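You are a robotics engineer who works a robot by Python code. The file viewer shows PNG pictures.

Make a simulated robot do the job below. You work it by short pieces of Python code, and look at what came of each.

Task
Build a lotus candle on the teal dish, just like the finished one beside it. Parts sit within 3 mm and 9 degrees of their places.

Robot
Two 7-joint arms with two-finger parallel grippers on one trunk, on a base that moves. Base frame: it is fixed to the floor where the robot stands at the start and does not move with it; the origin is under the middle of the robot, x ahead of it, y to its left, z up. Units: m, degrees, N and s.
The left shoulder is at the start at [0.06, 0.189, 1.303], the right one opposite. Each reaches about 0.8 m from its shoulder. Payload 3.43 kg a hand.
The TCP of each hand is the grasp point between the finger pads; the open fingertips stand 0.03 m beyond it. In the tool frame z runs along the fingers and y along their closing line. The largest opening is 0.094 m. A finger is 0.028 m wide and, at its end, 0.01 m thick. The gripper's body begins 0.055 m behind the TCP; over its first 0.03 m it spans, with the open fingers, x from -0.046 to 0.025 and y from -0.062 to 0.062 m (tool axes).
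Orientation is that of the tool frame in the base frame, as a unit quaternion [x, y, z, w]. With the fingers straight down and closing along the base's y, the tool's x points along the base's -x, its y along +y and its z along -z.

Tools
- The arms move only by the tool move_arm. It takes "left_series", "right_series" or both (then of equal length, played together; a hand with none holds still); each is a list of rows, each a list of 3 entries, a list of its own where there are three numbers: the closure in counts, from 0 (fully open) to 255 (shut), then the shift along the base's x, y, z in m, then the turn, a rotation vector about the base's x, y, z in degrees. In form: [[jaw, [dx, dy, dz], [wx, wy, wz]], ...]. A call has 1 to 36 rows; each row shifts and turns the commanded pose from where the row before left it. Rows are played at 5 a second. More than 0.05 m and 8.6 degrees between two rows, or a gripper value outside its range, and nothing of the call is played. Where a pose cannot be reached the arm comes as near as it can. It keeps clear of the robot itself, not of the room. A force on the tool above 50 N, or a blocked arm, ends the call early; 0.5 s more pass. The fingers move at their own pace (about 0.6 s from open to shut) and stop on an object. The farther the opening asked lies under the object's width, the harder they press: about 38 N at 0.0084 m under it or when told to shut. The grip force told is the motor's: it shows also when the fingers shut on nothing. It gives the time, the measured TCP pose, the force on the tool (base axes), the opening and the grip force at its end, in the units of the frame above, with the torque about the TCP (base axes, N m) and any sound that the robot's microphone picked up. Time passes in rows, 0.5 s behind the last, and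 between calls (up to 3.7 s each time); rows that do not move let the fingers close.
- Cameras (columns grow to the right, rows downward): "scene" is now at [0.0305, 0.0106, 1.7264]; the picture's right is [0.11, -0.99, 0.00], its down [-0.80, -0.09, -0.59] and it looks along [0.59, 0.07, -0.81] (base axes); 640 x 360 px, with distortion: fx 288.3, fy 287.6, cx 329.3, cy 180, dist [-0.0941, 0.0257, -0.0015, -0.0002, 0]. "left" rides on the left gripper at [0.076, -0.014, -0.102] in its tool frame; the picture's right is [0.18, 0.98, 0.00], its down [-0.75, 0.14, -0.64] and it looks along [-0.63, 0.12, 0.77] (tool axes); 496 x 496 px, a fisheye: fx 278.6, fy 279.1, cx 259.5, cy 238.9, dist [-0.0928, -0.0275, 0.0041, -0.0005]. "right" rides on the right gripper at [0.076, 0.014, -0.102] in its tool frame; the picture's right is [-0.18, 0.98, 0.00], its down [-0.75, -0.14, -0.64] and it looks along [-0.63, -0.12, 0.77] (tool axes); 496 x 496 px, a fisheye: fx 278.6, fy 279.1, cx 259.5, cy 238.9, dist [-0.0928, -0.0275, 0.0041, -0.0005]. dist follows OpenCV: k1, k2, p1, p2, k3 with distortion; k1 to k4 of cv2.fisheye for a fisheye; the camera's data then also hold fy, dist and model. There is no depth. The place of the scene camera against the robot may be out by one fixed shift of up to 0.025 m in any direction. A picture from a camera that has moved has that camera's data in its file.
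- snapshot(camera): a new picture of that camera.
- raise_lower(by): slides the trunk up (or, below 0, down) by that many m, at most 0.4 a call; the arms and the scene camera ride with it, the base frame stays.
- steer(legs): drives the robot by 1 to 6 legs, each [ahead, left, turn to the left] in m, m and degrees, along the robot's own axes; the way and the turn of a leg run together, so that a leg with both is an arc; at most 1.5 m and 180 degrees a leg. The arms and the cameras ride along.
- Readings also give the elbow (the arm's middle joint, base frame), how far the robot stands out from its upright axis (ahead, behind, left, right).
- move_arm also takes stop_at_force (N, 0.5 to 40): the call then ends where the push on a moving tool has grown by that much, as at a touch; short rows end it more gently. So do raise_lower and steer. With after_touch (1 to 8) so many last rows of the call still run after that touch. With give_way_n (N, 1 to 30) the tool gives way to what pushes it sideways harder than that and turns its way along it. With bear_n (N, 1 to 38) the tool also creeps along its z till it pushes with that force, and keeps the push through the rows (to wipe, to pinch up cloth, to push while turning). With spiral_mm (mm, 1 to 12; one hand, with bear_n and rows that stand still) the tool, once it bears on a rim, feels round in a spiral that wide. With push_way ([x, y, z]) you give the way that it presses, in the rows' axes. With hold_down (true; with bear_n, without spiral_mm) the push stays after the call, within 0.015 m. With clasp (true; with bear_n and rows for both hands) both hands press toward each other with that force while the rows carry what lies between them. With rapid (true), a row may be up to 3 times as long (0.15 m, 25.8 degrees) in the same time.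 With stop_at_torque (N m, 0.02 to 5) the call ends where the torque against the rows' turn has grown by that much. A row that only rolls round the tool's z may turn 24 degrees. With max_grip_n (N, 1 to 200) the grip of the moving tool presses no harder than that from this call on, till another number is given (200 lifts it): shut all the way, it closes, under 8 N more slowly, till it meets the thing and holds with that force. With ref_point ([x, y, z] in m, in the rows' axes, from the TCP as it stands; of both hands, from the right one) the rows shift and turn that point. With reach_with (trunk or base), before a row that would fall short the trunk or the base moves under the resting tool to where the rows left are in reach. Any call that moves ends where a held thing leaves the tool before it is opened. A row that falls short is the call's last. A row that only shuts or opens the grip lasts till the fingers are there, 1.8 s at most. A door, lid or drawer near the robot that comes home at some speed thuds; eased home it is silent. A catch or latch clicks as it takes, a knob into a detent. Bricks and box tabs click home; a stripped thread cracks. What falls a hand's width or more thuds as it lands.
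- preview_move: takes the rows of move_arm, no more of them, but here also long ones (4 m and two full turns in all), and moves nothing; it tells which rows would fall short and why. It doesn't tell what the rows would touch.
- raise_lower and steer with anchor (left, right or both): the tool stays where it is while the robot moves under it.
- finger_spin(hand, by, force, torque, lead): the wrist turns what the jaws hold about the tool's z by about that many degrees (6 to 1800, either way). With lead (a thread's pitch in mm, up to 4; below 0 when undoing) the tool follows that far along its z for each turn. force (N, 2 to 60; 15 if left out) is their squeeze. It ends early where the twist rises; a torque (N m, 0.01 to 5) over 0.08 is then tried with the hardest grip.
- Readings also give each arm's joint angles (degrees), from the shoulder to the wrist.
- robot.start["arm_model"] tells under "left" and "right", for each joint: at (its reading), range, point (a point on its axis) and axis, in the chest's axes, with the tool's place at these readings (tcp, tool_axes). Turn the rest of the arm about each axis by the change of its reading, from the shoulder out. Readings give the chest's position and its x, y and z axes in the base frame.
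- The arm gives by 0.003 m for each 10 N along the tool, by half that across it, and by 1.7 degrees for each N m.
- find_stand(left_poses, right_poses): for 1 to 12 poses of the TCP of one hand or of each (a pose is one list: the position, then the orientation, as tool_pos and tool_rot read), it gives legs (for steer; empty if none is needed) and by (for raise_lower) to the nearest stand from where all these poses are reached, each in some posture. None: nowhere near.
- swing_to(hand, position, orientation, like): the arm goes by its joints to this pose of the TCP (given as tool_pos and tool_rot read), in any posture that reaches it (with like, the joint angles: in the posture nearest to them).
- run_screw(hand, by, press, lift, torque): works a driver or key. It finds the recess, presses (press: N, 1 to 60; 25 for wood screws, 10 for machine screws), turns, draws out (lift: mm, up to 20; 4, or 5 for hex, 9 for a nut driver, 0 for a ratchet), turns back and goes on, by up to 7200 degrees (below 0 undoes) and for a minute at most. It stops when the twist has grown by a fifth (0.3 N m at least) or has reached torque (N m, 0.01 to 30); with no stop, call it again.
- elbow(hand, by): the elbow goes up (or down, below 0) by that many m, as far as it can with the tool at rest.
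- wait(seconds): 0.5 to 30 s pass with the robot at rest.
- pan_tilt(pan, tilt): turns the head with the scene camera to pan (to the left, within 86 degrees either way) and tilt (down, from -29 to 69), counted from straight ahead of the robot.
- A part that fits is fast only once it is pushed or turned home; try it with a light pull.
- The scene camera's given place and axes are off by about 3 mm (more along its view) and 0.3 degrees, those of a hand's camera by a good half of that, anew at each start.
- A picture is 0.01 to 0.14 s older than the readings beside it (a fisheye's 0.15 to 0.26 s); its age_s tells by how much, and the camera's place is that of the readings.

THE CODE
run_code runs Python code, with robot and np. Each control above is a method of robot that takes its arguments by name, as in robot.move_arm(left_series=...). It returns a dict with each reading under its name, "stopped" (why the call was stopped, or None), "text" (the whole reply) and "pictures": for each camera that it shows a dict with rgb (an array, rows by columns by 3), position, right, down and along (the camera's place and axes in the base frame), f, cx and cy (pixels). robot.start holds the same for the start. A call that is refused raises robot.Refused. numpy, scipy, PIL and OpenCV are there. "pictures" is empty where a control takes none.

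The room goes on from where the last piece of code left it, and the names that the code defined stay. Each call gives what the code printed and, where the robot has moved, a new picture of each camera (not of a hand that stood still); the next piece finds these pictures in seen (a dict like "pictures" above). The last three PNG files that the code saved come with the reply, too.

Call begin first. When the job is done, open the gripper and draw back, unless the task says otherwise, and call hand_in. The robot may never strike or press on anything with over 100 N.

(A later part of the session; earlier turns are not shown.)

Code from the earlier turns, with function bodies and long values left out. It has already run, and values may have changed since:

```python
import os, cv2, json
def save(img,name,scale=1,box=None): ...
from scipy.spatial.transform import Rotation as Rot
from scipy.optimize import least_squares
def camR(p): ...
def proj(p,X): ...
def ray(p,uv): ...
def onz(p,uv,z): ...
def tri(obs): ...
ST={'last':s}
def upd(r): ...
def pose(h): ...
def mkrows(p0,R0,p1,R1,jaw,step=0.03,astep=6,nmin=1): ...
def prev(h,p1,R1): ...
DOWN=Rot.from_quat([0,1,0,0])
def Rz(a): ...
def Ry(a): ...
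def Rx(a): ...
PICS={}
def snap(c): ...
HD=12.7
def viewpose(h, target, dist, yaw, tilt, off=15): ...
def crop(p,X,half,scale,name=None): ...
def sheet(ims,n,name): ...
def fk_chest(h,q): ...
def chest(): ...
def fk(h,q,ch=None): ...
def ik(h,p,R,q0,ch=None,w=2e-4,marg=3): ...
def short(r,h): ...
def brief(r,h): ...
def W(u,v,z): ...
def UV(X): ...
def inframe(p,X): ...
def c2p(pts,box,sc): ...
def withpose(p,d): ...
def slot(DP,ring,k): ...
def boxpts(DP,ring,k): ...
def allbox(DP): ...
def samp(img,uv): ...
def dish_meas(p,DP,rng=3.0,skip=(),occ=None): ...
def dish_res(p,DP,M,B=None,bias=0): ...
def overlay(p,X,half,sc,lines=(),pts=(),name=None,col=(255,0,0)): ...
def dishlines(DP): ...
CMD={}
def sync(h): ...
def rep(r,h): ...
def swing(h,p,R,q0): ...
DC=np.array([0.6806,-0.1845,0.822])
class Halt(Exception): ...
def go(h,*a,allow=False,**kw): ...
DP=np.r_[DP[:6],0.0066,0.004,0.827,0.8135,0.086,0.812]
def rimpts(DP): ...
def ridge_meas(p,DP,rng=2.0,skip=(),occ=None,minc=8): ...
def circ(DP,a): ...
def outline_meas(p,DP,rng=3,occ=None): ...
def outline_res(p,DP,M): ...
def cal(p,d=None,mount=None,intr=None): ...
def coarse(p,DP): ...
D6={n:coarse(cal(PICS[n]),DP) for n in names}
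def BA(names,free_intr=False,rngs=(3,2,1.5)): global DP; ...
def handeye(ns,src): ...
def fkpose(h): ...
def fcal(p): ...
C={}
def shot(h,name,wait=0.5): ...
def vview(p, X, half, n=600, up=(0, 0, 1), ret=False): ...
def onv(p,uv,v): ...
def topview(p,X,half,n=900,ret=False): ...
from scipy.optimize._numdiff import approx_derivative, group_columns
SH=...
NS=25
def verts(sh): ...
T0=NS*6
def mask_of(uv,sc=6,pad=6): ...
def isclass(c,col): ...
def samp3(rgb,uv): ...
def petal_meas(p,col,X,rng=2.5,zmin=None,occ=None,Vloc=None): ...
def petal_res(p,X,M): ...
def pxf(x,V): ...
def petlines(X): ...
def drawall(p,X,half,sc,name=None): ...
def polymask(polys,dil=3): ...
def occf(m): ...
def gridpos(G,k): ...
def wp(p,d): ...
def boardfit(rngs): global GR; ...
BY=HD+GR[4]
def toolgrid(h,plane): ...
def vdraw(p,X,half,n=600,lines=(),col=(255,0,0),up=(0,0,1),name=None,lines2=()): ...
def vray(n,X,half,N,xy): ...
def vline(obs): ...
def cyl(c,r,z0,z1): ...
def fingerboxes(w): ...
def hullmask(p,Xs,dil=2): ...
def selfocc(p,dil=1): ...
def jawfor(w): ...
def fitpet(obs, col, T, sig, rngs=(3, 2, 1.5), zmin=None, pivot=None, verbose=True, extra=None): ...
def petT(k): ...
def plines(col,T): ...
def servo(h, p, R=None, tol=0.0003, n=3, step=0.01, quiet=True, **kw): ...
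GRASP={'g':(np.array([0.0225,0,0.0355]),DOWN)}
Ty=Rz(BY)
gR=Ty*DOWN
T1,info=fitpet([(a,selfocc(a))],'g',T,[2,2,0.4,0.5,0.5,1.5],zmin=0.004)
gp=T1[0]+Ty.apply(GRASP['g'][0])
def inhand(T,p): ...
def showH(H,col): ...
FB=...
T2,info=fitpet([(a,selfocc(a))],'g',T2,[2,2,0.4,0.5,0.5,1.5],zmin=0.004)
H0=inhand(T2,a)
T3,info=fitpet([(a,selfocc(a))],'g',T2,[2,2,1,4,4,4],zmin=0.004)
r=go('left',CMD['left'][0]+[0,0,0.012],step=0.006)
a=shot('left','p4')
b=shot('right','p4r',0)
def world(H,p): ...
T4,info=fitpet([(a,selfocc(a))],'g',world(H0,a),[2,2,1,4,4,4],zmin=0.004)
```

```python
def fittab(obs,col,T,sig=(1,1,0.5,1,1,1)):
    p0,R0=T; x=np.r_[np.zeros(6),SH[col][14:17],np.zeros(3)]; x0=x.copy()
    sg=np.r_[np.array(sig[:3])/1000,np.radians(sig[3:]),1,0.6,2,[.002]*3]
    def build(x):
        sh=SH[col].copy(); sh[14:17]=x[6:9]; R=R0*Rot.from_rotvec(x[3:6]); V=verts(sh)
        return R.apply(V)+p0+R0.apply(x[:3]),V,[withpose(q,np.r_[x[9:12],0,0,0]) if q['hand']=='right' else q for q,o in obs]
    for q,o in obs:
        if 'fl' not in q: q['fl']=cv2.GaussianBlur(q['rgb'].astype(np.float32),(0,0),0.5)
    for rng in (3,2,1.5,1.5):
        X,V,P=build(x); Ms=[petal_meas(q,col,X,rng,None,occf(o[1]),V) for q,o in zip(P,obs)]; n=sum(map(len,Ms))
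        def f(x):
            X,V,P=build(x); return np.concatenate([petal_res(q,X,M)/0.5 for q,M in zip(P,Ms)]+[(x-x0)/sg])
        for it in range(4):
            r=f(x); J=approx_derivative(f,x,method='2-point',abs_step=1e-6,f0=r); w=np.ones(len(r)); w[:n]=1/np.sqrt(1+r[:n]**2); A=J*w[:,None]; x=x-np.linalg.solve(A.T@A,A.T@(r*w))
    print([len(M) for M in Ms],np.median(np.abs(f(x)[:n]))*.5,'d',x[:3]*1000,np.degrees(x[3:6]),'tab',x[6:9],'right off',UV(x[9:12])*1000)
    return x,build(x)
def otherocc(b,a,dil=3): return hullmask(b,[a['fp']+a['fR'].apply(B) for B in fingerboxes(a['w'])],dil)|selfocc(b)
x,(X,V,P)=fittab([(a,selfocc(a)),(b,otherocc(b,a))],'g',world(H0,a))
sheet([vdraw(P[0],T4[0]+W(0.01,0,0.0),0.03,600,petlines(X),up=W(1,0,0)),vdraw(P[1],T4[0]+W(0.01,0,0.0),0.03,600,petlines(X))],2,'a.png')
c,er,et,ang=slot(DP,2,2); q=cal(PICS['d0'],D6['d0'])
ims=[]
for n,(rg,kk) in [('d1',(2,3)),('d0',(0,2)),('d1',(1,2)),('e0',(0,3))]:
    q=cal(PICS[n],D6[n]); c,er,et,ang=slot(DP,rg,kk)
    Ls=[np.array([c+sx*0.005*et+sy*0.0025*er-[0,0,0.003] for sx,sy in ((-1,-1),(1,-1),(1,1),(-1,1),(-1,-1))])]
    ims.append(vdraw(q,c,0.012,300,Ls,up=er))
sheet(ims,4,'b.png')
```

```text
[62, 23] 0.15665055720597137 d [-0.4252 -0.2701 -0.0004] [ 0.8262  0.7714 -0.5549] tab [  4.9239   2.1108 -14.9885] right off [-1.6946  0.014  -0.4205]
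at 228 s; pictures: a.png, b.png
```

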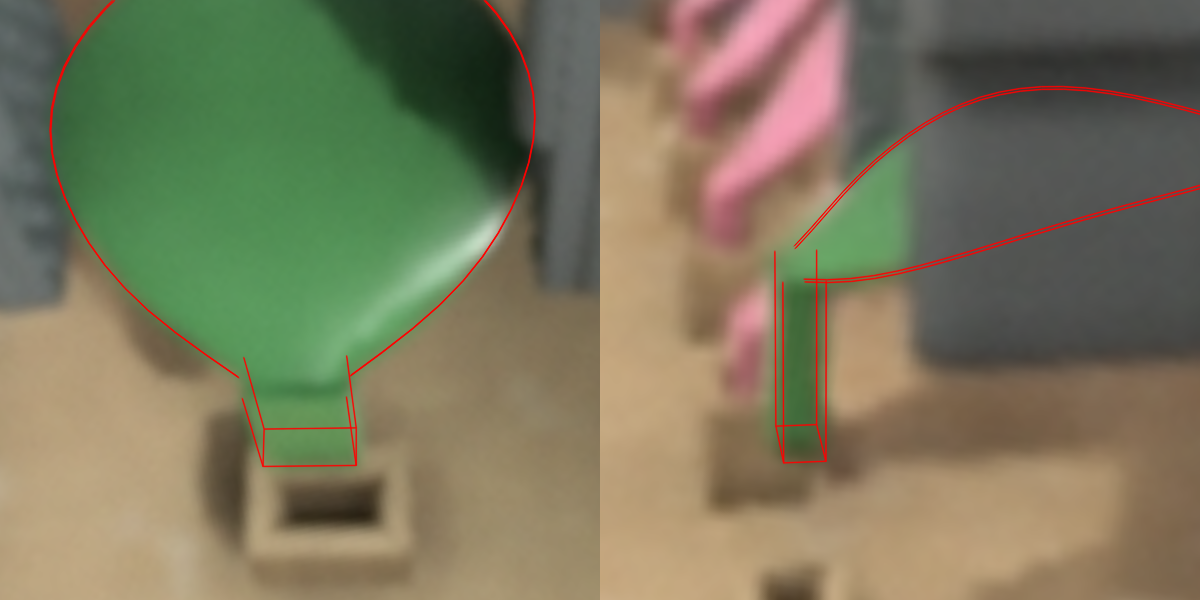

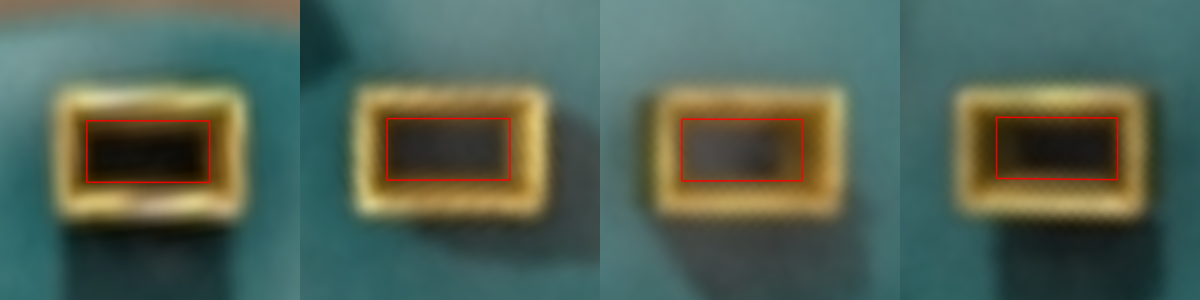

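```python
for c in SH: SH[c][14:17]=[4.95,2.2,-14.5]
Hh={'left':inhand((world(H0,a)[0]+world(H0,a)[1].apply(x[:3]),world(H0,a)[1]*Rot.from_rotvec(x[3:6])),a)}
showH(Hh['left'],'g')
go('right',CMD['right'][0]+W(-0.02,-0.06,0.09)); go('right',W(0.58,-0.42,1.06),Rz(HD+30)*DOWN); go('right',W(0.50,-0.66,1.05),Rz(HD)*DOWN)
PLACED={}
def petmask(p,col,T,dil=2):
    X=T[1].apply(verts(SH[col]))+T[0]; return hullmask(p,[X[:T0],X[T0:]],dil)
EXTRA=[]
def dishfit(p,held=None,verbose=True,d0=None,rngs=(4,2.5,1.5),target=None):
    d=np.zeros(6) if d0 is None else np.array(d0); base=selfocc(p,2)
    if held is not None: base=base|petmask(p,held[0],world(held[1],p))
    for rng in rngs:
        q=withpose(p,d); occ=base.copy()
        for kk,(col,T) in PLACED.items(): occ|=petmask(q,col,T)
        if EXTRA: occ|=hullmask(q,EXTRA,2)
        M=ridge_meas(q,DP,rng,occ=occ,minc=5); O=outline_meas(q,DP,rng+1.5,occ=cv2.dilate(occ.astype(np.uint8),np.ones((5,5),np.uint8))>0); B=rimpts(DP); n=len(M)+len(O)
        wt=np.ones(len(M))
        if target is not None and len(M): wt=1/(0.7+np.linalg.norm(B[M[:,0].astype(int)].mean(1)-target,axis=1)/0.1)
        def f(d):
            q=withpose(p,d); return np.r_[dish_res(q,DP,M,B)*wt/0.35 if len(M) else [],outline_res(q,DP,O)/0.7 if len(O) else [],d/np.array([.003,.003,.001,.0015,.0015,.004])]
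        for it in range(3):
            r=f(d); J=approx_derivative(f,d,method='2-point',abs_step=1e-6,f0=r); w=np.ones(len(r)); w[:n]=1/np.sqrt(1+(r[:n]/max(1,rng/1.5))**2); A=J*w[:,None]; Hs=A.T@A; d=d-np.linalg.solve(Hs,A.T@(r*w))
    q=withpose(p,d); dR=Rot.from_rotvec(d[3:]); q['fR']=dR*p['fR']; q['fp']=q['position']+dR.apply(p['fp']-p['position']); q['d']=d; q['nfit']=(len(M),len(O)); q['med']=np.median(np.abs(f(d)[:n]))*0.35 if n else 9
    if verbose: print('  dish',q['nfit'],'med %.2f'%q['med'],'d',np.round(UV(d[:3])*1000,2),np.round(np.degrees(d[3:]),2))
    return q
def slotT(ring,k,lift=0):
    c,er,et,ang=slot(DP,ring,k); return c+[0,0,lift],Rz(ang)
def toolfor(T,H):
    R=T[1]*H[1].inv(); return T[0]-R.apply(H[0]),R
def yawof(R): v=R.apply([-1,0,0]); return np.degrees(np.arctan2(v[1],v[0]))
for kk in range(6):
    p,R=toolfor(slotT(2,kk),Hh['left']); ang=slotT(2,kk)[1].as_euler('xyz',degrees=True)[2]; ang=ang if ang<150 else ang-360
    print(kk,round(ang),UV(p),ik('left',p,R,[-38,45,20,75,0,40,38+ang-HD],marg=0))
go('left',CMD['left'][0]*[1,1,0]+[0,0,0.97])
p,R=toolfor(slotT(2,0,0.045),Hh['left'])
go('left',[p[0],p[1],0.97],R); go('left',p,R)
a=shot('left','i0')
T,info=fitpet([(a,selfocc(a))],'g',world(Hh['left'],a),[.3,.3,.3,1,2,1],pivot=[0.0214,0,0.0148]); Hh['left']=inhand(T,a); showH(Hh['left'],'g')
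q=dishfit(a,('g',Hh['left']))
def slotlines(ring,k):
    c,er,et,ang=slot(DP,ring,k); return [np.array([c+sx*DP[6]*et+sy*DP[7]*er for sx,sy in ((-1,-1),(1,-1),(1,1),(-1,1),(-1,-1))])]
vdraw(q,slotT(2,0,0.01)[0],0.05,800,plines('g',world(Hh['left'],q)),up=slot(DP,2,0)[1],lines2=sum([slotlines(r_,k_) for r_ in range(3) for k_ in range(6)],[]),name='a.png')
```

```text
widest point in tool [ 0.9  -0.2  20.66] tab bottom [22.66  0.39 49.74] turn [ 0.9  0.7 -0.3]
right t 229.7 uvz [ 0.6733 -0.2395  0.9958] err mm [-0.1  0.  -0.3] deg [ 0.2 -0.1 -0.3] F [-0.1, -0.3, -0.6] w 0.094 gf 0.1 q [  -6   26   41   80   65   46 -131]   
right t 232.2 uvz [ 0.5806 -0.4205  1.0599] err mm [ 0.6 -0.5 -0.1] deg [ 0.3 -0.4 -0.4] F [0.1, -0.8, -0.8] w 0.094 gf 0.0 q [  0   6  23 111   0  39 -30]   
right t 234.9 uvz [ 0.4998 -0.6597  1.0512] err mm [-0.2  0.3  1.2] deg [-0.1 -0.1  0. ] F [0.1, 0.2, 0.1] w 0.094 gf 0.1 q [ 44  10  23 107   0  39 -45]   
0 43 [ 0.7028 -0.2821  0.8612] (array([-28.0663,  62.0011,  16.307 ,  60.7413,  -0.0111,  39.7854,  58.3649]), np.float64(3.9100456394598905e-06), np.float64(0.001231037880166329))
1 103 [ 0.6216 -0.2356  0.8612] (array([-28.1694,  44.743 ,  28.7771,  82.655 ,  -2.4293,  23.313 , 120.6859]), np.float64(2.3728455582191925e-06), np.float64(0.001353484970456132))
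2 -197 [ 0.5407 -0.2826  0.8612] (array([ -40.3056,   39.4348,   32.7843,   89.9624,   -2.3229,   18.6165, -167.199 ]), np.float64(3.468272581850157e-06), np.float64(0.0019191834384777618))
3 -137 [ 0.541  -0.3762  0.8612] (array([ -48.9724,   49.8124,   24.929 ,   76.1564,    1.0398,   30.1031, -101.6435]), np.float64(1.41762384375213e-06), np.float64(0.001054773743572097))
4 -77 [ 0.6222 -0.4227  0.8612] (array([-45.3819,  68.7169,  11.3614,  53.0111,   1.612 ,  47.0608, -45.4295]), np.float64(7.591747227089085e-06), np.float64(0.0023911157160805816))
5 -17 [ 0.7031 -0.3757  0.8612] (array([-36.1766,  77.9003,   4.777 ,  42.5766,   1.1289,  53.9553,   5.8079]), np.float64(1.5908972211722332e-05), np.float64(0.0049809934230040315))
left t 236.0 uvz [ 0.7125 -0.069   0.9684] err mm [-1.4 -0.6 -1.6] deg [ 0.1 -0.1 -0.1] F [0.4, -0.2, -0.7] w 0.0451 gf 8.8 q [-4 37 22 78  0 42  3]   
left t 238.1 uvz [ 0.7009 -0.2836  0.9672] err mm [-1.9 -1.5 -2.8] deg [0.3 0.  0.1] F [0.7, -0.5, 0.3] w 0.0451 gf 8.6 q [-28  47  17  66   0  49  59]   
left t 239.6 uvz [ 0.7001 -0.2843  0.9049] err mm [-2.7 -2.2 -1.3] deg [-0.   0.2 -0. ] F [-0.6, -0.1, 0.4] w 0.0451 gf 8.8 q [-28  54  19  63   0  43  59]   
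  fit [63] med 0.19 d mm [0.07 0.08 0.09] deg [-0.6  0.5 -0.3] sd [0.12 0.09 0.24] [0.4 0.6 0.4]
  widest point in tool [ 0.83 -0.12 20.57] tab bottom [22.84  0.27 49.46] turn [ 0.3  1.2 -0.6]
  dish (70, 35) med 0.09 d [ 1.19 -0.31  1.41] [-0.   -0.02 -0.03]
at 240 s; pictures: scene, right, left, a.png
```

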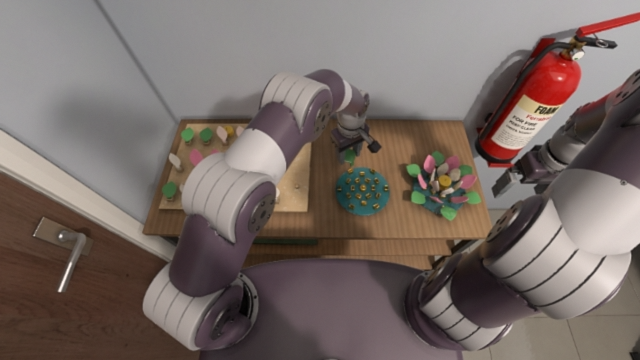

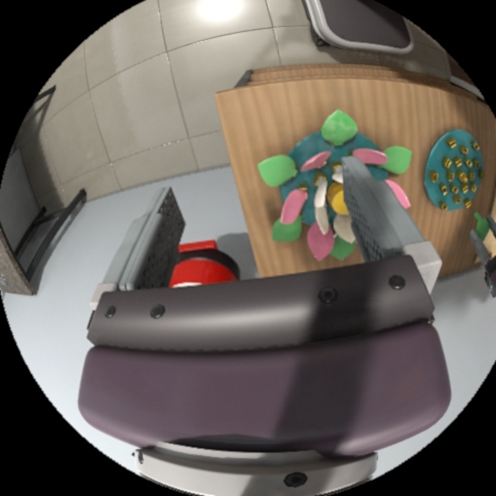

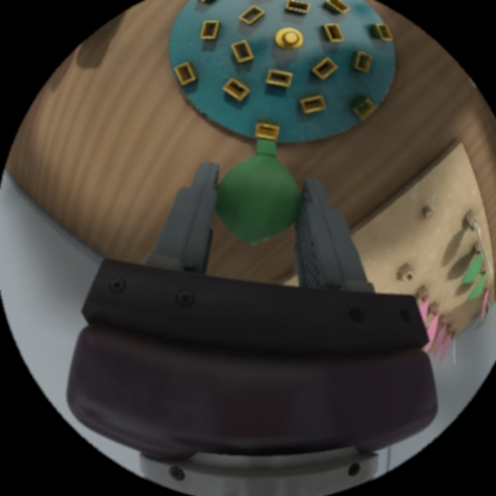

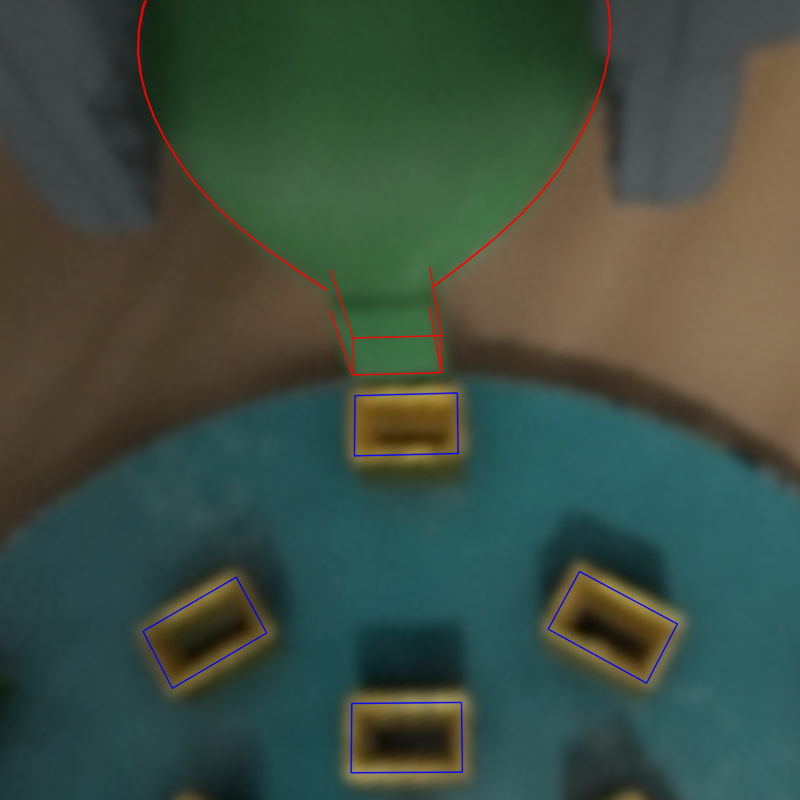

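```python
PIV={'g':np.array([0.0214,0,0.0148]),'p':np.array([0.019,0,0.0288]),'w':np.array([0.0115,0,0.055])}
CNT=[0]
def look(col,ring,kk,refit=True,sig=(.3,.3,.3,1,2,1),zmin=None,verbose=False,h='left',wait=0.5):
    CNT[0]+=1; a=shot(h,'i%d'%CNT[0],wait); info=None
    if refit:
        occ=selfocc(a)
        T,info=fitpet([(a,occ)],col,world(Hh[h],a),sig,pivot=PIV[col],zmin=zmin,verbose=verbose); H=inhand(T,a)
    else: H=Hh[h]
    S=slotT(ring,kk)
    q=dishfit(a,(col,H),verbose=verbose,d0=ST.get('d0'),target=S[0],rngs=(3,2,1.5)); ST['d0']=q['d']*[1,1,1,0,0,0]
    T=world(H,q); tb=T[0]+T[1].apply([0,0,SH[col][16]/1000]); e=S[1].inv().apply(tb-S[0]); rv=(S[1].inv()*T[1]).as_rotvec(degrees=True)
    print('  tab rad/tan/height mm',np.round(e*1000,2),'tilt',np.round(rv,1),'| dish',q['nfit'],'%.2f'%q['med'],np.round(UV(q['d'][:3])*1000,1),'| pet',(info['n'],round(info['med'],2),np.round(np.degrees(info['x'][3:]),1)) if info else '','F',ST['last'].get(h+'_mean force'))
    return dict(q=q,H=H,T=T,e=e,rv=rv,S=S,tb=tb,info=info)
def correct(o,height,h='left',rot=True,step=0.008,**kw):
    S=o['S']; q=o['q']
    dR=(S[1]*o['T'][1].inv()) if rot else Rot.identity()
    if np.degrees(dR.magnitude())<0.6: dR=Rot.identity()
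    tgt=S[0]+[0,0,height]; newfp=tgt-dR.apply(o['tb']-q['fp'])
    return go(h,CMD[h][0]+newfp-q['fp'],dR*CMD[h][1],step=step,quiet=True,**kw)
def showins(o,col,ring,kk,name=None,n=600,half=0.025):
    return vdraw(o['q'],slotT(ring,kk,0.005)[0],half,n,plines(col,o['T']),up=slot(DP,ring,kk)[1],lines2=slotlines(ring,kk),name=name)
ST['d0']=None
o=look('g',2,0,refit=False); correct(o,0.008)
o=look('g',2,0); correct(o,0.004)
o=look('g',2,0); correct(o,0.0025)
o=look('g',2,0)
sheet([showins(o,'g',2,0),vdraw(o['q'],slotT(2,0,0.005)[0],0.025,600,up=slot(DP,2,0)[1])],2,'a.png')
```

```text
tab rad/tan/height mm [-1.66 -1.33 30.54] tilt [-0.5  0.4 -0.3] | dish (69, 38) 0.07 [ 1.2 -0.3  1.5] | pet  F [0.06, 0.15, -0.09]
  tab rad/tan/height mm [0.12 0.41 9.25] tilt [-0.3  0.5 -0.2] | dish (68, 38) 0.10 [ 1.1 -0.6  1.3] | pet ([65], 0.18, array([-0.1,  0.7,  0.2])) F [-0.27, -0.42, -0.22]
  tab rad/tan/height mm [-0.08 -0.17  3.13] tilt [-0.1 -0.6  0.1] | dish (68, 44) 0.08 [ 1.2 -0.9  1.2] | pet ([66], 0.21, array([-0.4, -0.1, -0.1])) F [0.26, 0.07, -0.26]
  tab rad/tan/height mm [0.33 0.24 3.12] tilt [-0.   0.1  0.1] | dish (68, 42) 0.08 [ 0.8 -0.6  1.2] | pet ([65], 0.2, array([-0.3,  0.6, -0. ])) F [-0.15, -0.08, 0.27]
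at 244 s; pictures: scene, left, a.png
```

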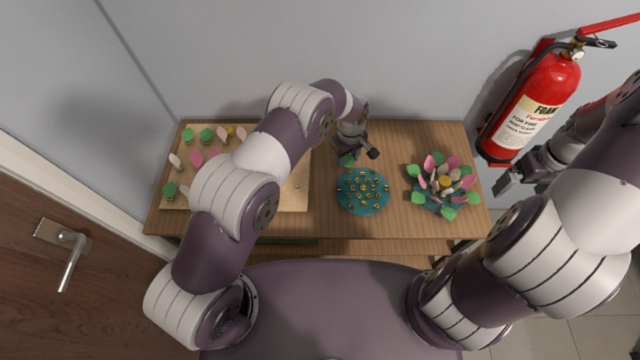

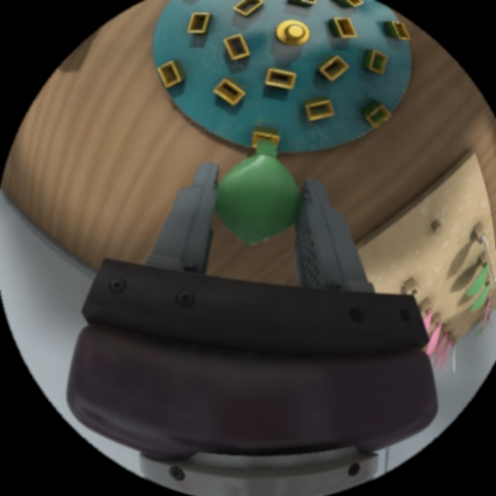

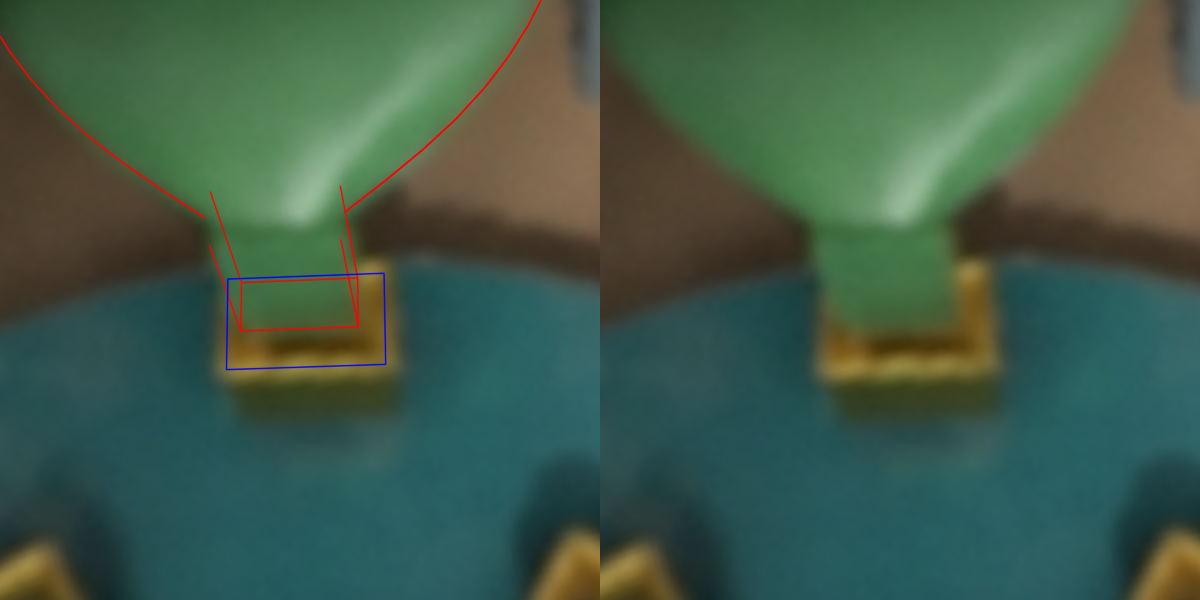

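```python
r=correct(o,-0.0035,rot=False,step=0.0015,stop_at_force=3,allow=True)
o=look('g',2,0,zmin=-0.008); ims=[showins(o,'g',2,0)]
if r['ok'] and o['e'][2]<-0.002:
    r=go('left',CMD['left'][0]+[0,0,-0.005],step=0.0015,stop_at_force=3,allow=True)
    o=look('g',2,0,zmin=-0.003); ims.append(showins(o,'g',2,0))
sheet(ims,2,'a.png')
```

```text
tab rad/tan/height mm [ 0.31  0.02 -4.13] tilt [-0.4 -0.4 -0.1] | dish (66, 37) 0.10 [ 0.6 -0.8  0.6] | pet ([50], 0.28, array([-0.7,  0. , -0.3])) F [-0.12, -0.03, 0.11]
left t 247.3 uvz [ 0.7019 -0.2818  0.8659] err mm [-1.1 -0.2 -0.6] deg [0.  0.1 0.2] F [-0.7, 1.3, 1.1] w 0.0451 gf 8.7 q [-29  60  19  60  -2  40  61]   
  tab rad/tan/height mm [ 0.58 -0.48 -9.77] tilt [-0.4 -1.8  0.7] | dish (66, 38) 0.09 [ 0.7 -0.7  0.4] | pet ([51], 0.22, array([-0.6, -1.3,  0.5])) F [0.57, 0.36, 0.22]
at 248 s; pictures: scene, left, a.png
```

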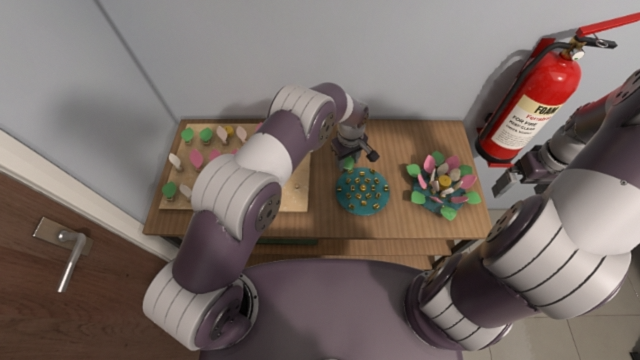

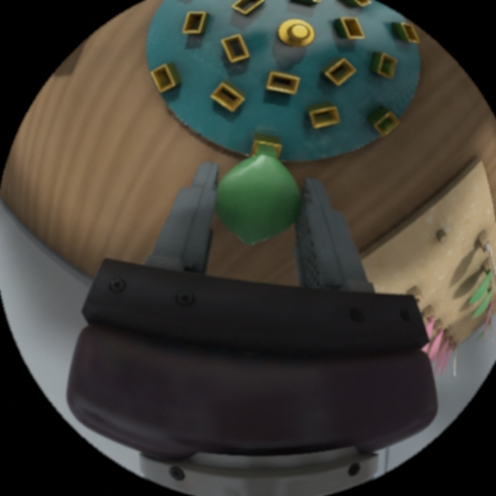

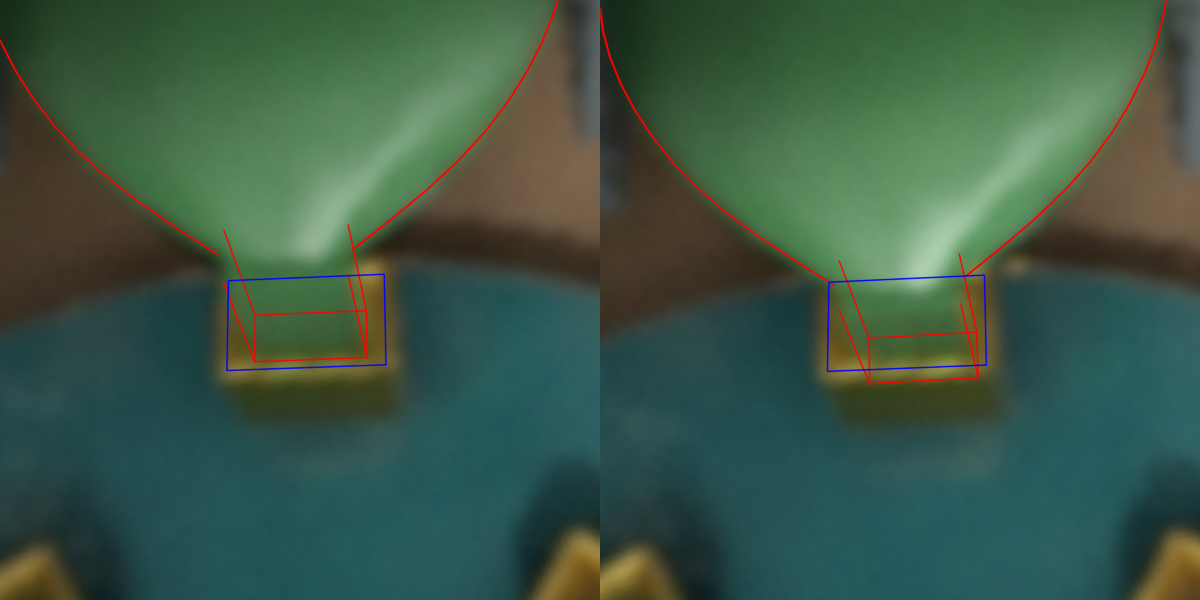

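```python
r=go('left',CMD['left'][0]+[0,0,-0.003]+o['S'][1].apply([-0.0002,0.0003,0]),step=0.001,stop_at_force=3,allow=True)
o=look('g',2,0,zmin=0.0); ims=[showins(o,'g',2,0)]
if r['ok']:
    r=go('left',CMD['left'][0]+[0,0,-0.0025],step=0.0008,stop_at_force=2.5,allow=True)
    o=look('g',2,0,zmin=0.002); ims.append(showins(o,'g',2,0)); print(r['text'])
sheet(ims,2,'a.png')
```

```text
left t 248.7 uvz [ 0.7008 -0.2827  0.8626] err mm [-1.9 -1.2 -0.9] deg [0.  0.1 0.2] F [-0.5, -0.8, 1.5] w 0.0451 gf 8.1 q [-29  60  20  60  -2  40  61]   
  tab rad/tan/height mm [  1.19  -0.06 -13.16] tilt [-0.4 -2.9  0.9] | dish (65, 38) 0.09 [ 1.6 -0.6  1.3] | pet ([54], 0.2, array([-0.7, -2.5,  0.7])) F [0.38, 0.13, 0.23]
left t 250.4 uvz [ 0.7013 -0.2824  0.8621] err mm [0. 0. 0.] deg [0. 0. 0.] F [-0.3, -0.1, 0.1] w 0.0451 gf 8.5 q [-29  60  19  59  -2  40  61] STOP stopped in row 3 (left hand): the force on the tool changed by as much as was asked; the commanded pose now lies on the row's line, as far along as the tool got  
  tab rad/tan/height mm [  1.34   0.07 -13.45] tilt [-0.2 -2.1  0.7] | dish (65, 35) 0.09 [ 0.8 -1.   0.8] | pet ([54], 0.28, array([-0.5, -1.6,  0.5])) F [0.46, -0.12, 0.35]
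clock: 250.4
left_tool_pos: [0.7462, -0.1213, 0.8621]
left_tool_rot: [-0.371, 0.929, 0.005, 0.013]
left_contact_force: [-0.3, -0.1, 0.1]
left_wrist_torque: [0.02, 0.0, -0.01]
left_grip_width: 0.0451
left_grip_force: 8.5
left_joint angles: [-28.6, 60.1, 19.4, 59.4, -2.0, 40.2, 60.9]
left_elbow: [0.5423, -0.0666, 1.2487]
right_tool_pos: [0.6339, -0.5345, 1.0515]
right_tool_rot: [-0.111, 0.994, -0.001, 0.001]
right_contact_force: [0.6, -0.5, 0.2]
right_wrist_torque: [-0.05, 0.04, 0.02]
right_grip_width: 0.094
right_grip_force: 0.0
right_joint angles: [44.2, 10.2, 23.4, 107.0, 0.2, 39.2, -44.7]
right_elbow: [0.4609, -0.4296, 1.4453]
left joints allow a turn about the tool's z of: [230.0, -110.0]
trunk travel left (down, up): [-0.747, 0.243]
robot x, y, heading: [0.24, -0.1823, 12.5]
stands out: [0.558, 0.256, 0.276, 0.492]
chest position: [0.2402, -0.1821, 1.1741]
chest axes: [[0.976, 0.2176, -0.0016], [-0.2176, 0.976, 0.0014], [0.0019, -0.001, 1.0]]
head pan, tilt: [0.0, 59.9]
stopped in row 3 (left hand): the force on the tool changed by as much as was asked; the commanded pose now lies on the row's line, as far along as the tool got
at 251 s; pictures: scene, left, a.png
```

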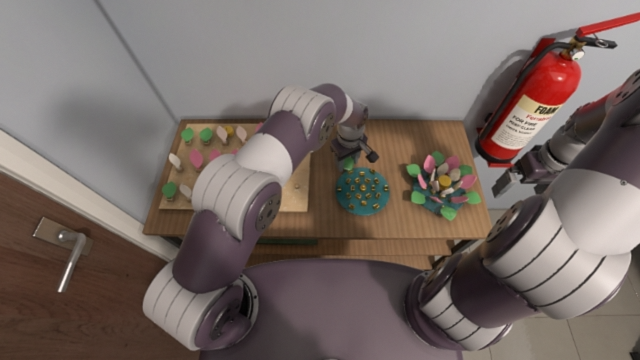

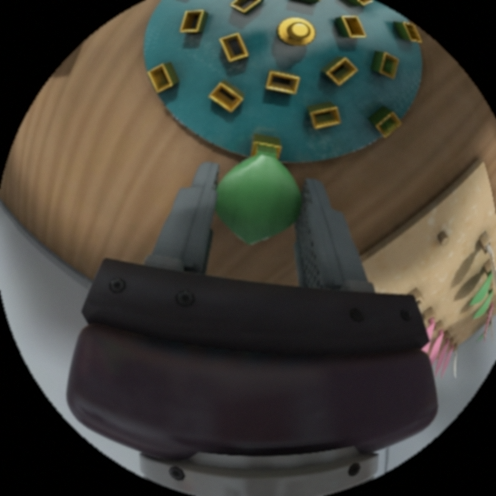

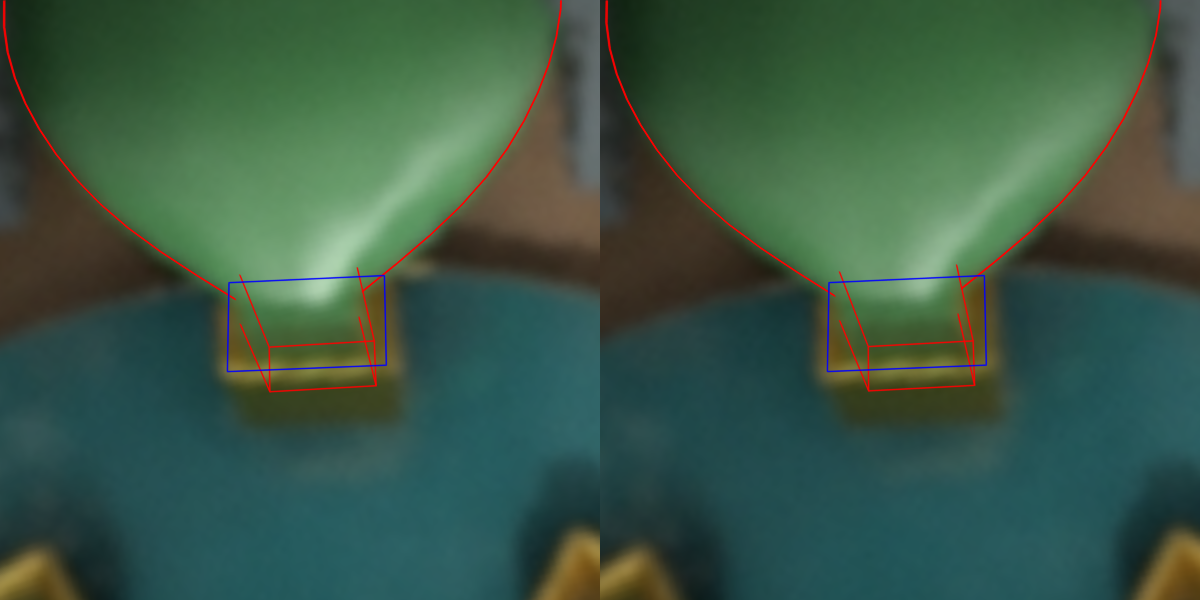

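```python
go('left',jaw=jawfor(0.055),tail=3)
go('left',CMD['left'][0]+[0,0,0.02],step=0.005)
def checkplaced(col,ring,kk,names,verbose=True):
    obs=[]
    PLACED[ring,kk]=PLACED.get((ring,kk),(col,slotT(ring,kk,0.0005)))
    for n in names:
        q=dishfit(C[n],verbose=False,d0=ST.get('d0')); obs.append((q,selfocc(q)))
    T,info=fitpet(obs,col,slotT(ring,kk,0.0005),[0.4,0.4,2,2,3,3],zmin=0.004,verbose=False); S=slotT(ring,kk)
    print('  placed',col,ring,kk,'offset mm',np.round(S[1].inv().apply(T[0]-S[0])*1000,2),'tilt',np.round((S[1].inv()*T[1]).as_rotvec(degrees=True),1),info['n'],round(info['med'],2))
    PLACED[ring,kk]=(col,T); return obs[-1][0],T
shot('left','c0')
go('left',CMD['left'][0]+[0,0,0.04]); shot('left','c1')
q,T=checkplaced('g',2,0,['c0','c1'])
vdraw(q,T[0]+T[1].apply([0.015,0,0.01]),0.05,700,plines('g',T),up=slot(DP,2,0)[1],lines2=slotlines(2,0),name='a.png')
```

```text
left t 252.2 uvz [ 0.701  -0.283   0.8621] err mm [-0.3 -0.7  0. ] deg [0.1 0.1 0. ] F [0.4, 0.1, -0.2] w 0.0537 gf 0.1 q [-29  60  19  59  -2  40  61]   
left t 253.4 uvz [ 0.7007 -0.2828  0.8827] err mm [-0.6 -0.4  0.6] deg [0. 0. 0.] F [0.2, -0.2, -0.3] w 0.0537 gf 0.0 q [-29  57  19  61  -2  42  61]   
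left t 254.8 uvz [ 0.7013 -0.2822  0.9217] err mm [ 0.   0.2 -0.4] deg [0. 0. 0.] F [0.0, 0.5, -0.6] w 0.0537 gf 0.3 q [-29  52  19  64  -2  45  61]   
  placed g 2 0 offset mm [0.5  0.18 1.95] tilt [-1.1 -1.5 -0.6] [93, 96] 0.14
at 255 s; pictures: scene, left, a.png
```

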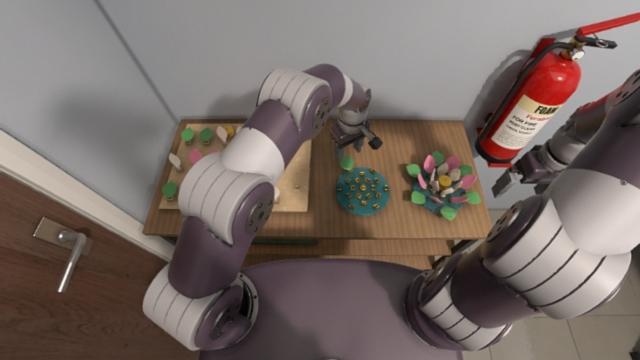

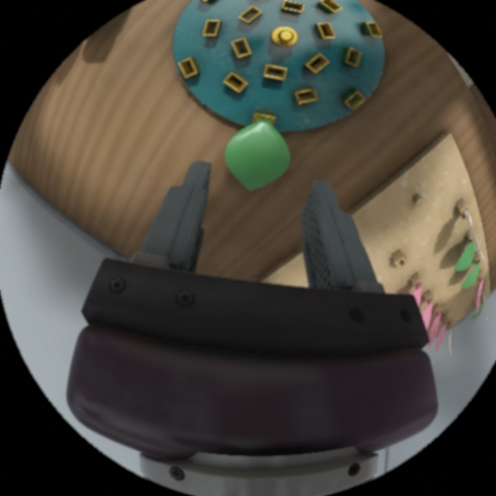

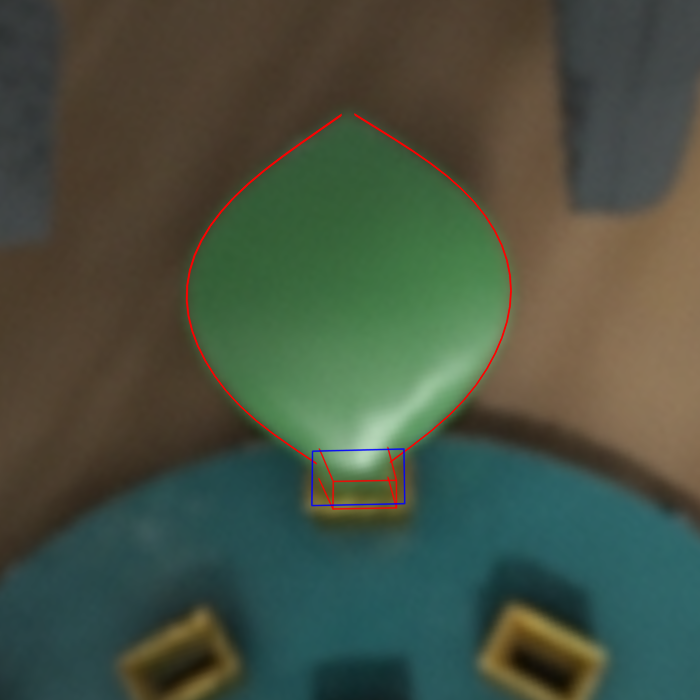

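```python
go('left',CMD['left'][0]*[1,1,0]+[0,0,0.97]); go('left',W(0.62,0.05,0.98),Rz(BY)*DOWN)
LC=np.array([0.733,-0.419,0.84])
go('right',W(0.6,-0.6,1.03),Rz(HD)*DOWN)
views=[(LC,0,0,12,0.25),(LC,-35,25,20,0.25),(LC,20,25,20,0.25),(LC,70,30,20,0.26),(DC+[0.02,0.02,0.01],90,35,22,0.23),(DC+[0.02,0.02,0.01],120,25,20,0.22)]
for i,(tg,yaw,tilt,off,dist) in enumerate(views):
    p,R=viewpose('right',tg,dist,HD+yaw,tilt,off); qq,e1,e2=ik('right',p,R,ST['last']['right_joint angles']); print(UV(p+R.apply([0,0,.03])),np.round(qq),round(e1,4),round(e2,2))
```

```text
left t 256.2 uvz [ 0.702  -0.2811  0.9707] err mm [0.7 1.3 0.7] deg [-0.1 -0.  -0.1] F [0.5, -0.1, -0.9] w 0.0537 gf 0.3 q [-29  47  17  66  -2  49  60]   
left t 259.1 uvz [0.62   0.0497 0.981 ] err mm [-0.  -0.3  1. ] deg [-0.3 -0.3 -0.2] F [-0.4, 0.6, -0.5] w 0.0537 gf 0.1 q [ 14  21  30  96   1  32 -16]   
right t 260.3 uvz [ 0.5997 -0.5987  1.031 ] err mm [-0.3  1.3  1. ] deg [-0.1  0.1  0.2] F [-0.2, 0.7, 0.3] w 0.094 gf 0.0 q [ 28  20  22  97   0  41 -28]   
[ 0.647  -0.5745  0.9524] [ 21.  31.  22.  88.  -0.  38. -22.] 0.0 0.0
[ 0.5813 -0.5391  0.9289] [ 14.  12.  39. 120.  31. -17. -11.] 0.0 0.0
[ 0.5738 -0.5863  0.9289] [  41.  -10.   80.   79.   51.   29. -106.] 0.0 0.01
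[ 0.5982 -0.6322  0.9305] [  47.   54.   -5.   98.   35.   52. -143.] 0.0001 0.07
[ 0.6458 -0.369   0.8924] [  12.   31.   49.   72.   48.   48. -142.] 0.0 0.01
[ 0.663  -0.3408  0.8998] [   1.   47.   19.   78.   27.   52. -141.] 0.0 0.01
at 260 s; pictures: scene, right, left
```

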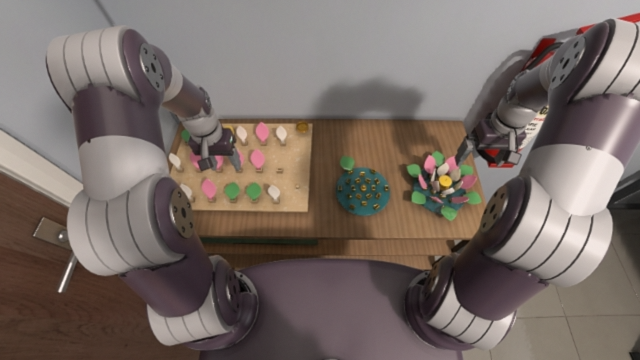

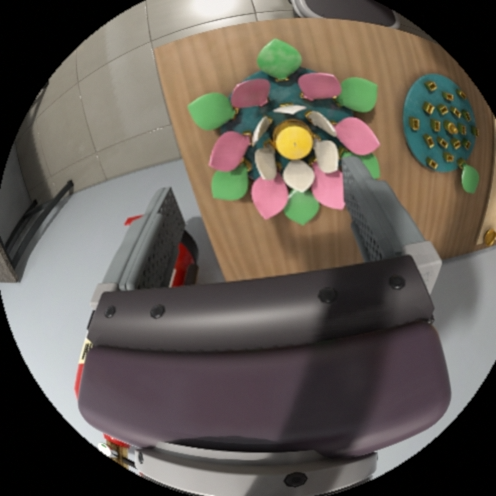

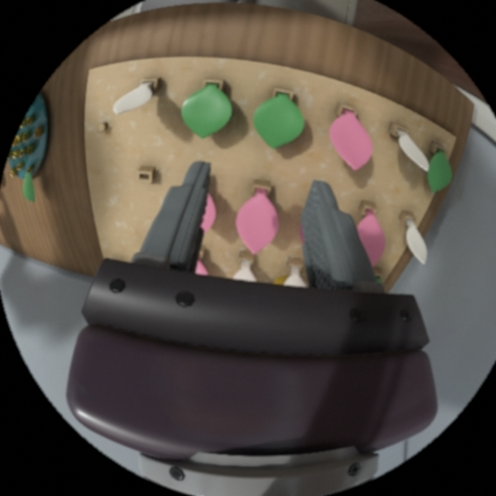

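```python
views=[(LC,0,0,12,0.25),(LC,0,0,35,0.28),(LC,-70,0,35,0.28),(LC,75,20,25,0.27)]
for i,(tg,yaw,tilt,off,dist) in enumerate(views):
    p,R=viewpose('right',tg,dist,HD+yaw,tilt,off)
    go('right',p+[0,0,0.02],R,quiet=True); go('right',p,R); shot('right','M%d'%i)
go('right',CMD['right'][0]+[0,0,0.05],quiet=True)
views=[(DC+[0.02,0.02,0.01],90,35,22,0.23),(DC+[0.02,0.02,0.01],115,25,20,0.22)]
for i,(tg,yaw,tilt,off,dist) in enumerate(views):
    p,R=viewpose('right',tg,dist,HD+yaw,tilt,off)
    if i==0: go('right',[p[0],p[1],1.0],R,quiet=True)
    go('right',p,R); shot('right','N%d'%i)
go('right',CMD['right'][0]+[0,0,0.09],quiet=True); go('right',W(0.58,-0.42,1.05),Rz(HD+30)*DOWN); go('right',W(0.50,-0.66,1.05),Rz(HD)*DOWN)
ST['d0']=None
q,T=checkplaced('g',2,0,['N0','N1']); q,T=checkplaced('g',2,0,['c0','c1','N1','N0'])
vdraw(q,T[0]+T[1].apply([0.015,0,0.0]),0.045,700,plines('g',T),lines2=slotlines(2,0),name='a.png')
sheet([crop(C['M%d'%i],LC,130,3)[0] for i in range(4)],2,'b.png')
```

```text
right t 262.2 uvz [ 0.647  -0.5748  0.9837] err mm [-0.  -0.2  1.3] deg [ 0.  -0.1  0. ] F [0.5, -0.1, 0.5] w 0.094 gf 0.1 q [ 22  30  23  89   0  38 -22]   
right t 265.1 uvz [ 0.5401 -0.5547  0.9672] err mm [0.9 0.4 1.1] deg [ 0.  -0.1  0. ] F [0.3, 0.2, 0.0] w 0.094 gf 0.1 q [ 25  15  33 110   0  22 -26]   
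right t 268.9 uvz [ 0.6075 -0.4861  0.9671] err mm [-0.7  0.   1. ] deg [-0.2 -0.   0.3] F [0.7, -0.2, -0.4] w 0.094 gf 0.0 q [ 10  22  30 101   0  28  59]   
right t 275.5 uvz [ 0.5954 -0.6484  0.9614] err mm [0.5 1.1 0.9] deg [ 0.4 -0.1  0.3] F [0.1, 0.1, -0.2] w 0.094 gf 0.1 q [  43   30   38   72   23   52 -134]   
right t 280.3 uvz [ 0.6464 -0.3848  0.9187] err mm [0.6 1.4 1.7] deg [ 0.1 -0.1  0.5] F [-0.5, 0.4, -0.1] w 0.094 gf 0.1 q [  12   33   42   78   50   47 -144]   
right t 282.7 uvz [ 0.6664 -0.3536  0.9295] err mm [ 0.4 -0.   2.6] deg [ 0.2 -0.2  0.4] F [-0.2, -0.8, 0.0] w 0.094 gf 0.1 q [   2   39   34   71   29   52 -138]   
right t 284.6 uvz [ 0.6654 -0.353   1.0074] err mm [0. 0. 0.] deg [0. 0. 0.] F [0.7, 0.1, 0.4] w 0.094 gf 0.0 q [   2   36   20   83   27   55 -136]  right hand out of reach, approached as far as the arm can: row 3 (row 3: joint 6 at its end (1 is at the shoulder); short by 0.011 m and 0.0 degrees) 
Traceback (most recent call last):
  File "code43", line 11, in <module>
    go('right',CMD['right'][0]+[0,0,0.09],quiet=True); go('right',W(0.58,-0.42,1.05),Rz(HD+30)*DOWN); go('right',W(0.50,-0.66,1.05),Rz(HD)*DOWN)
    ~~^^^^^^^^^^^^^^^^^^^^^^^^^^^^^^^^^^^^^^^^^^^^^^^
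  File "code20", line 5, in go
    if not r['ok'] and not allow: raise Halt('move not completed')
                                  ^^^^^^^^^^^^^^^^^^^^^^^^^^^^^^^^
Halt: move not completed
at 285 s; pictures: scene, right
```

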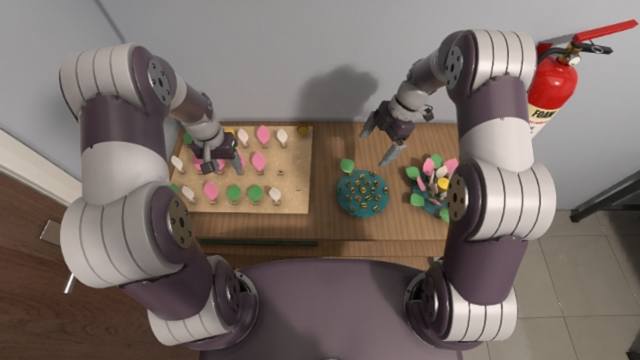

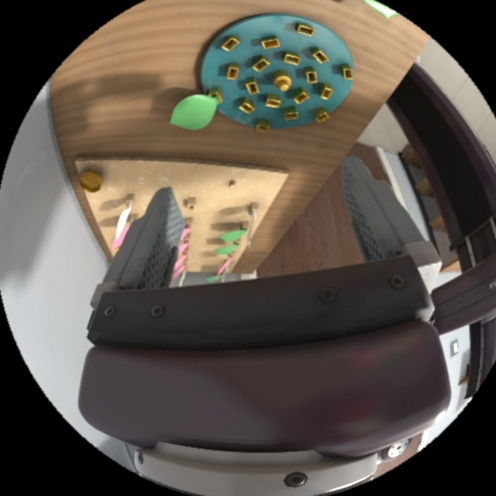

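```python
go('right',W(0.58,-0.42,1.04),Rz(HD+30)*DOWN); go('right',W(0.50,-0.66,1.05),Rz(HD)*DOWN)
ST['d0']=None
q,T=checkplaced('g',2,0,['N0','N1']); q,T=checkplaced('g',2,0,['c0','c1','N1','N0'])
vdraw(q,T[0]+T[1].apply([0.015,0,0.0]),0.045,700,plines('g',T),lines2=slotlines(2,0),name='a.png')
for n in ['L0','L1','L2']: C[n]=cal(PICS[n])
# first guess of the model's centre and turn from the green tips in L0
bx=(121,-51)
tips=onz(C['L0'],c2p([(1243,393),(1312,988),(797,1320),(200,1143),(37,592)],bx,5),0.843)
def f(x): return np.hypot(tips[:,0]-x[0],tips[:,1]-x[1])-x[2]
o_=least_squares(f,[0.733,-0.419,0.12]); print(o_.x,np.degrees(np.arctan2(tips[:,1]-o_.x[1],tips[:,0]-o_.x[0]))%60)
MP=DP.copy(); MP[:2]=o_.x[:2]; MP[2]=np.median(np.degrees(np.arctan2(tips[:,1]-o_.x[1],tips[:,0]-o_.x[0]))%60)
RC={0:'w',1:'p',2:'g'}
def modelT(MP,ring,k,dz=0.001):
    c,er,et,ang=slot(MP,ring,k); return c+[0,0,dz],Rz(ang)
Ls=sum([plines(RC[r_],modelT(MP,r_,k_)) for r_ in range(3) for k_ in range(6)],[])
sheet([overlay(C[n],LC,125,3,Ls,col=(0,0,255)) for n in ['M0','M1','M2','M3']],2,'b.png')
```

```text
right t 287.6 uvz [ 0.5805 -0.4195  1.0398] err mm [ 0.5  0.5 -0.2] deg [ 0.3 -0.4  0.1] F [-0.2, -0.1, -0.6] w 0.094 gf 0.1 q [  0  12  22 114   0  31 -31]   
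right t 289.9 uvz [ 0.4995 -0.6611  1.0495] err mm [-0.5 -1.1 -0.5] deg [ 0.  -0.1  0.5] F [-0.1, 0.1, -0.5] w 0.094 gf 0.2 q [ 44  13  21 109   0  37 -45]   
  placed g 2 0 offset mm [0.62 0.02 1.57] tilt [ 0.5 -0.1 -0.4] [91, 84] 0.14
  placed g 2 0 offset mm [1.05 0.48 1.11] tilt [ 0.7 -0.7 -0.3] [93, 96, 83, 85] 0.19
[ 0.7363 -0.4197  0.1226] [12.4339 11.6619 11.5563 11.7616 12.5116]
at 290 s; pictures: scene, right, a.png, b.png
```

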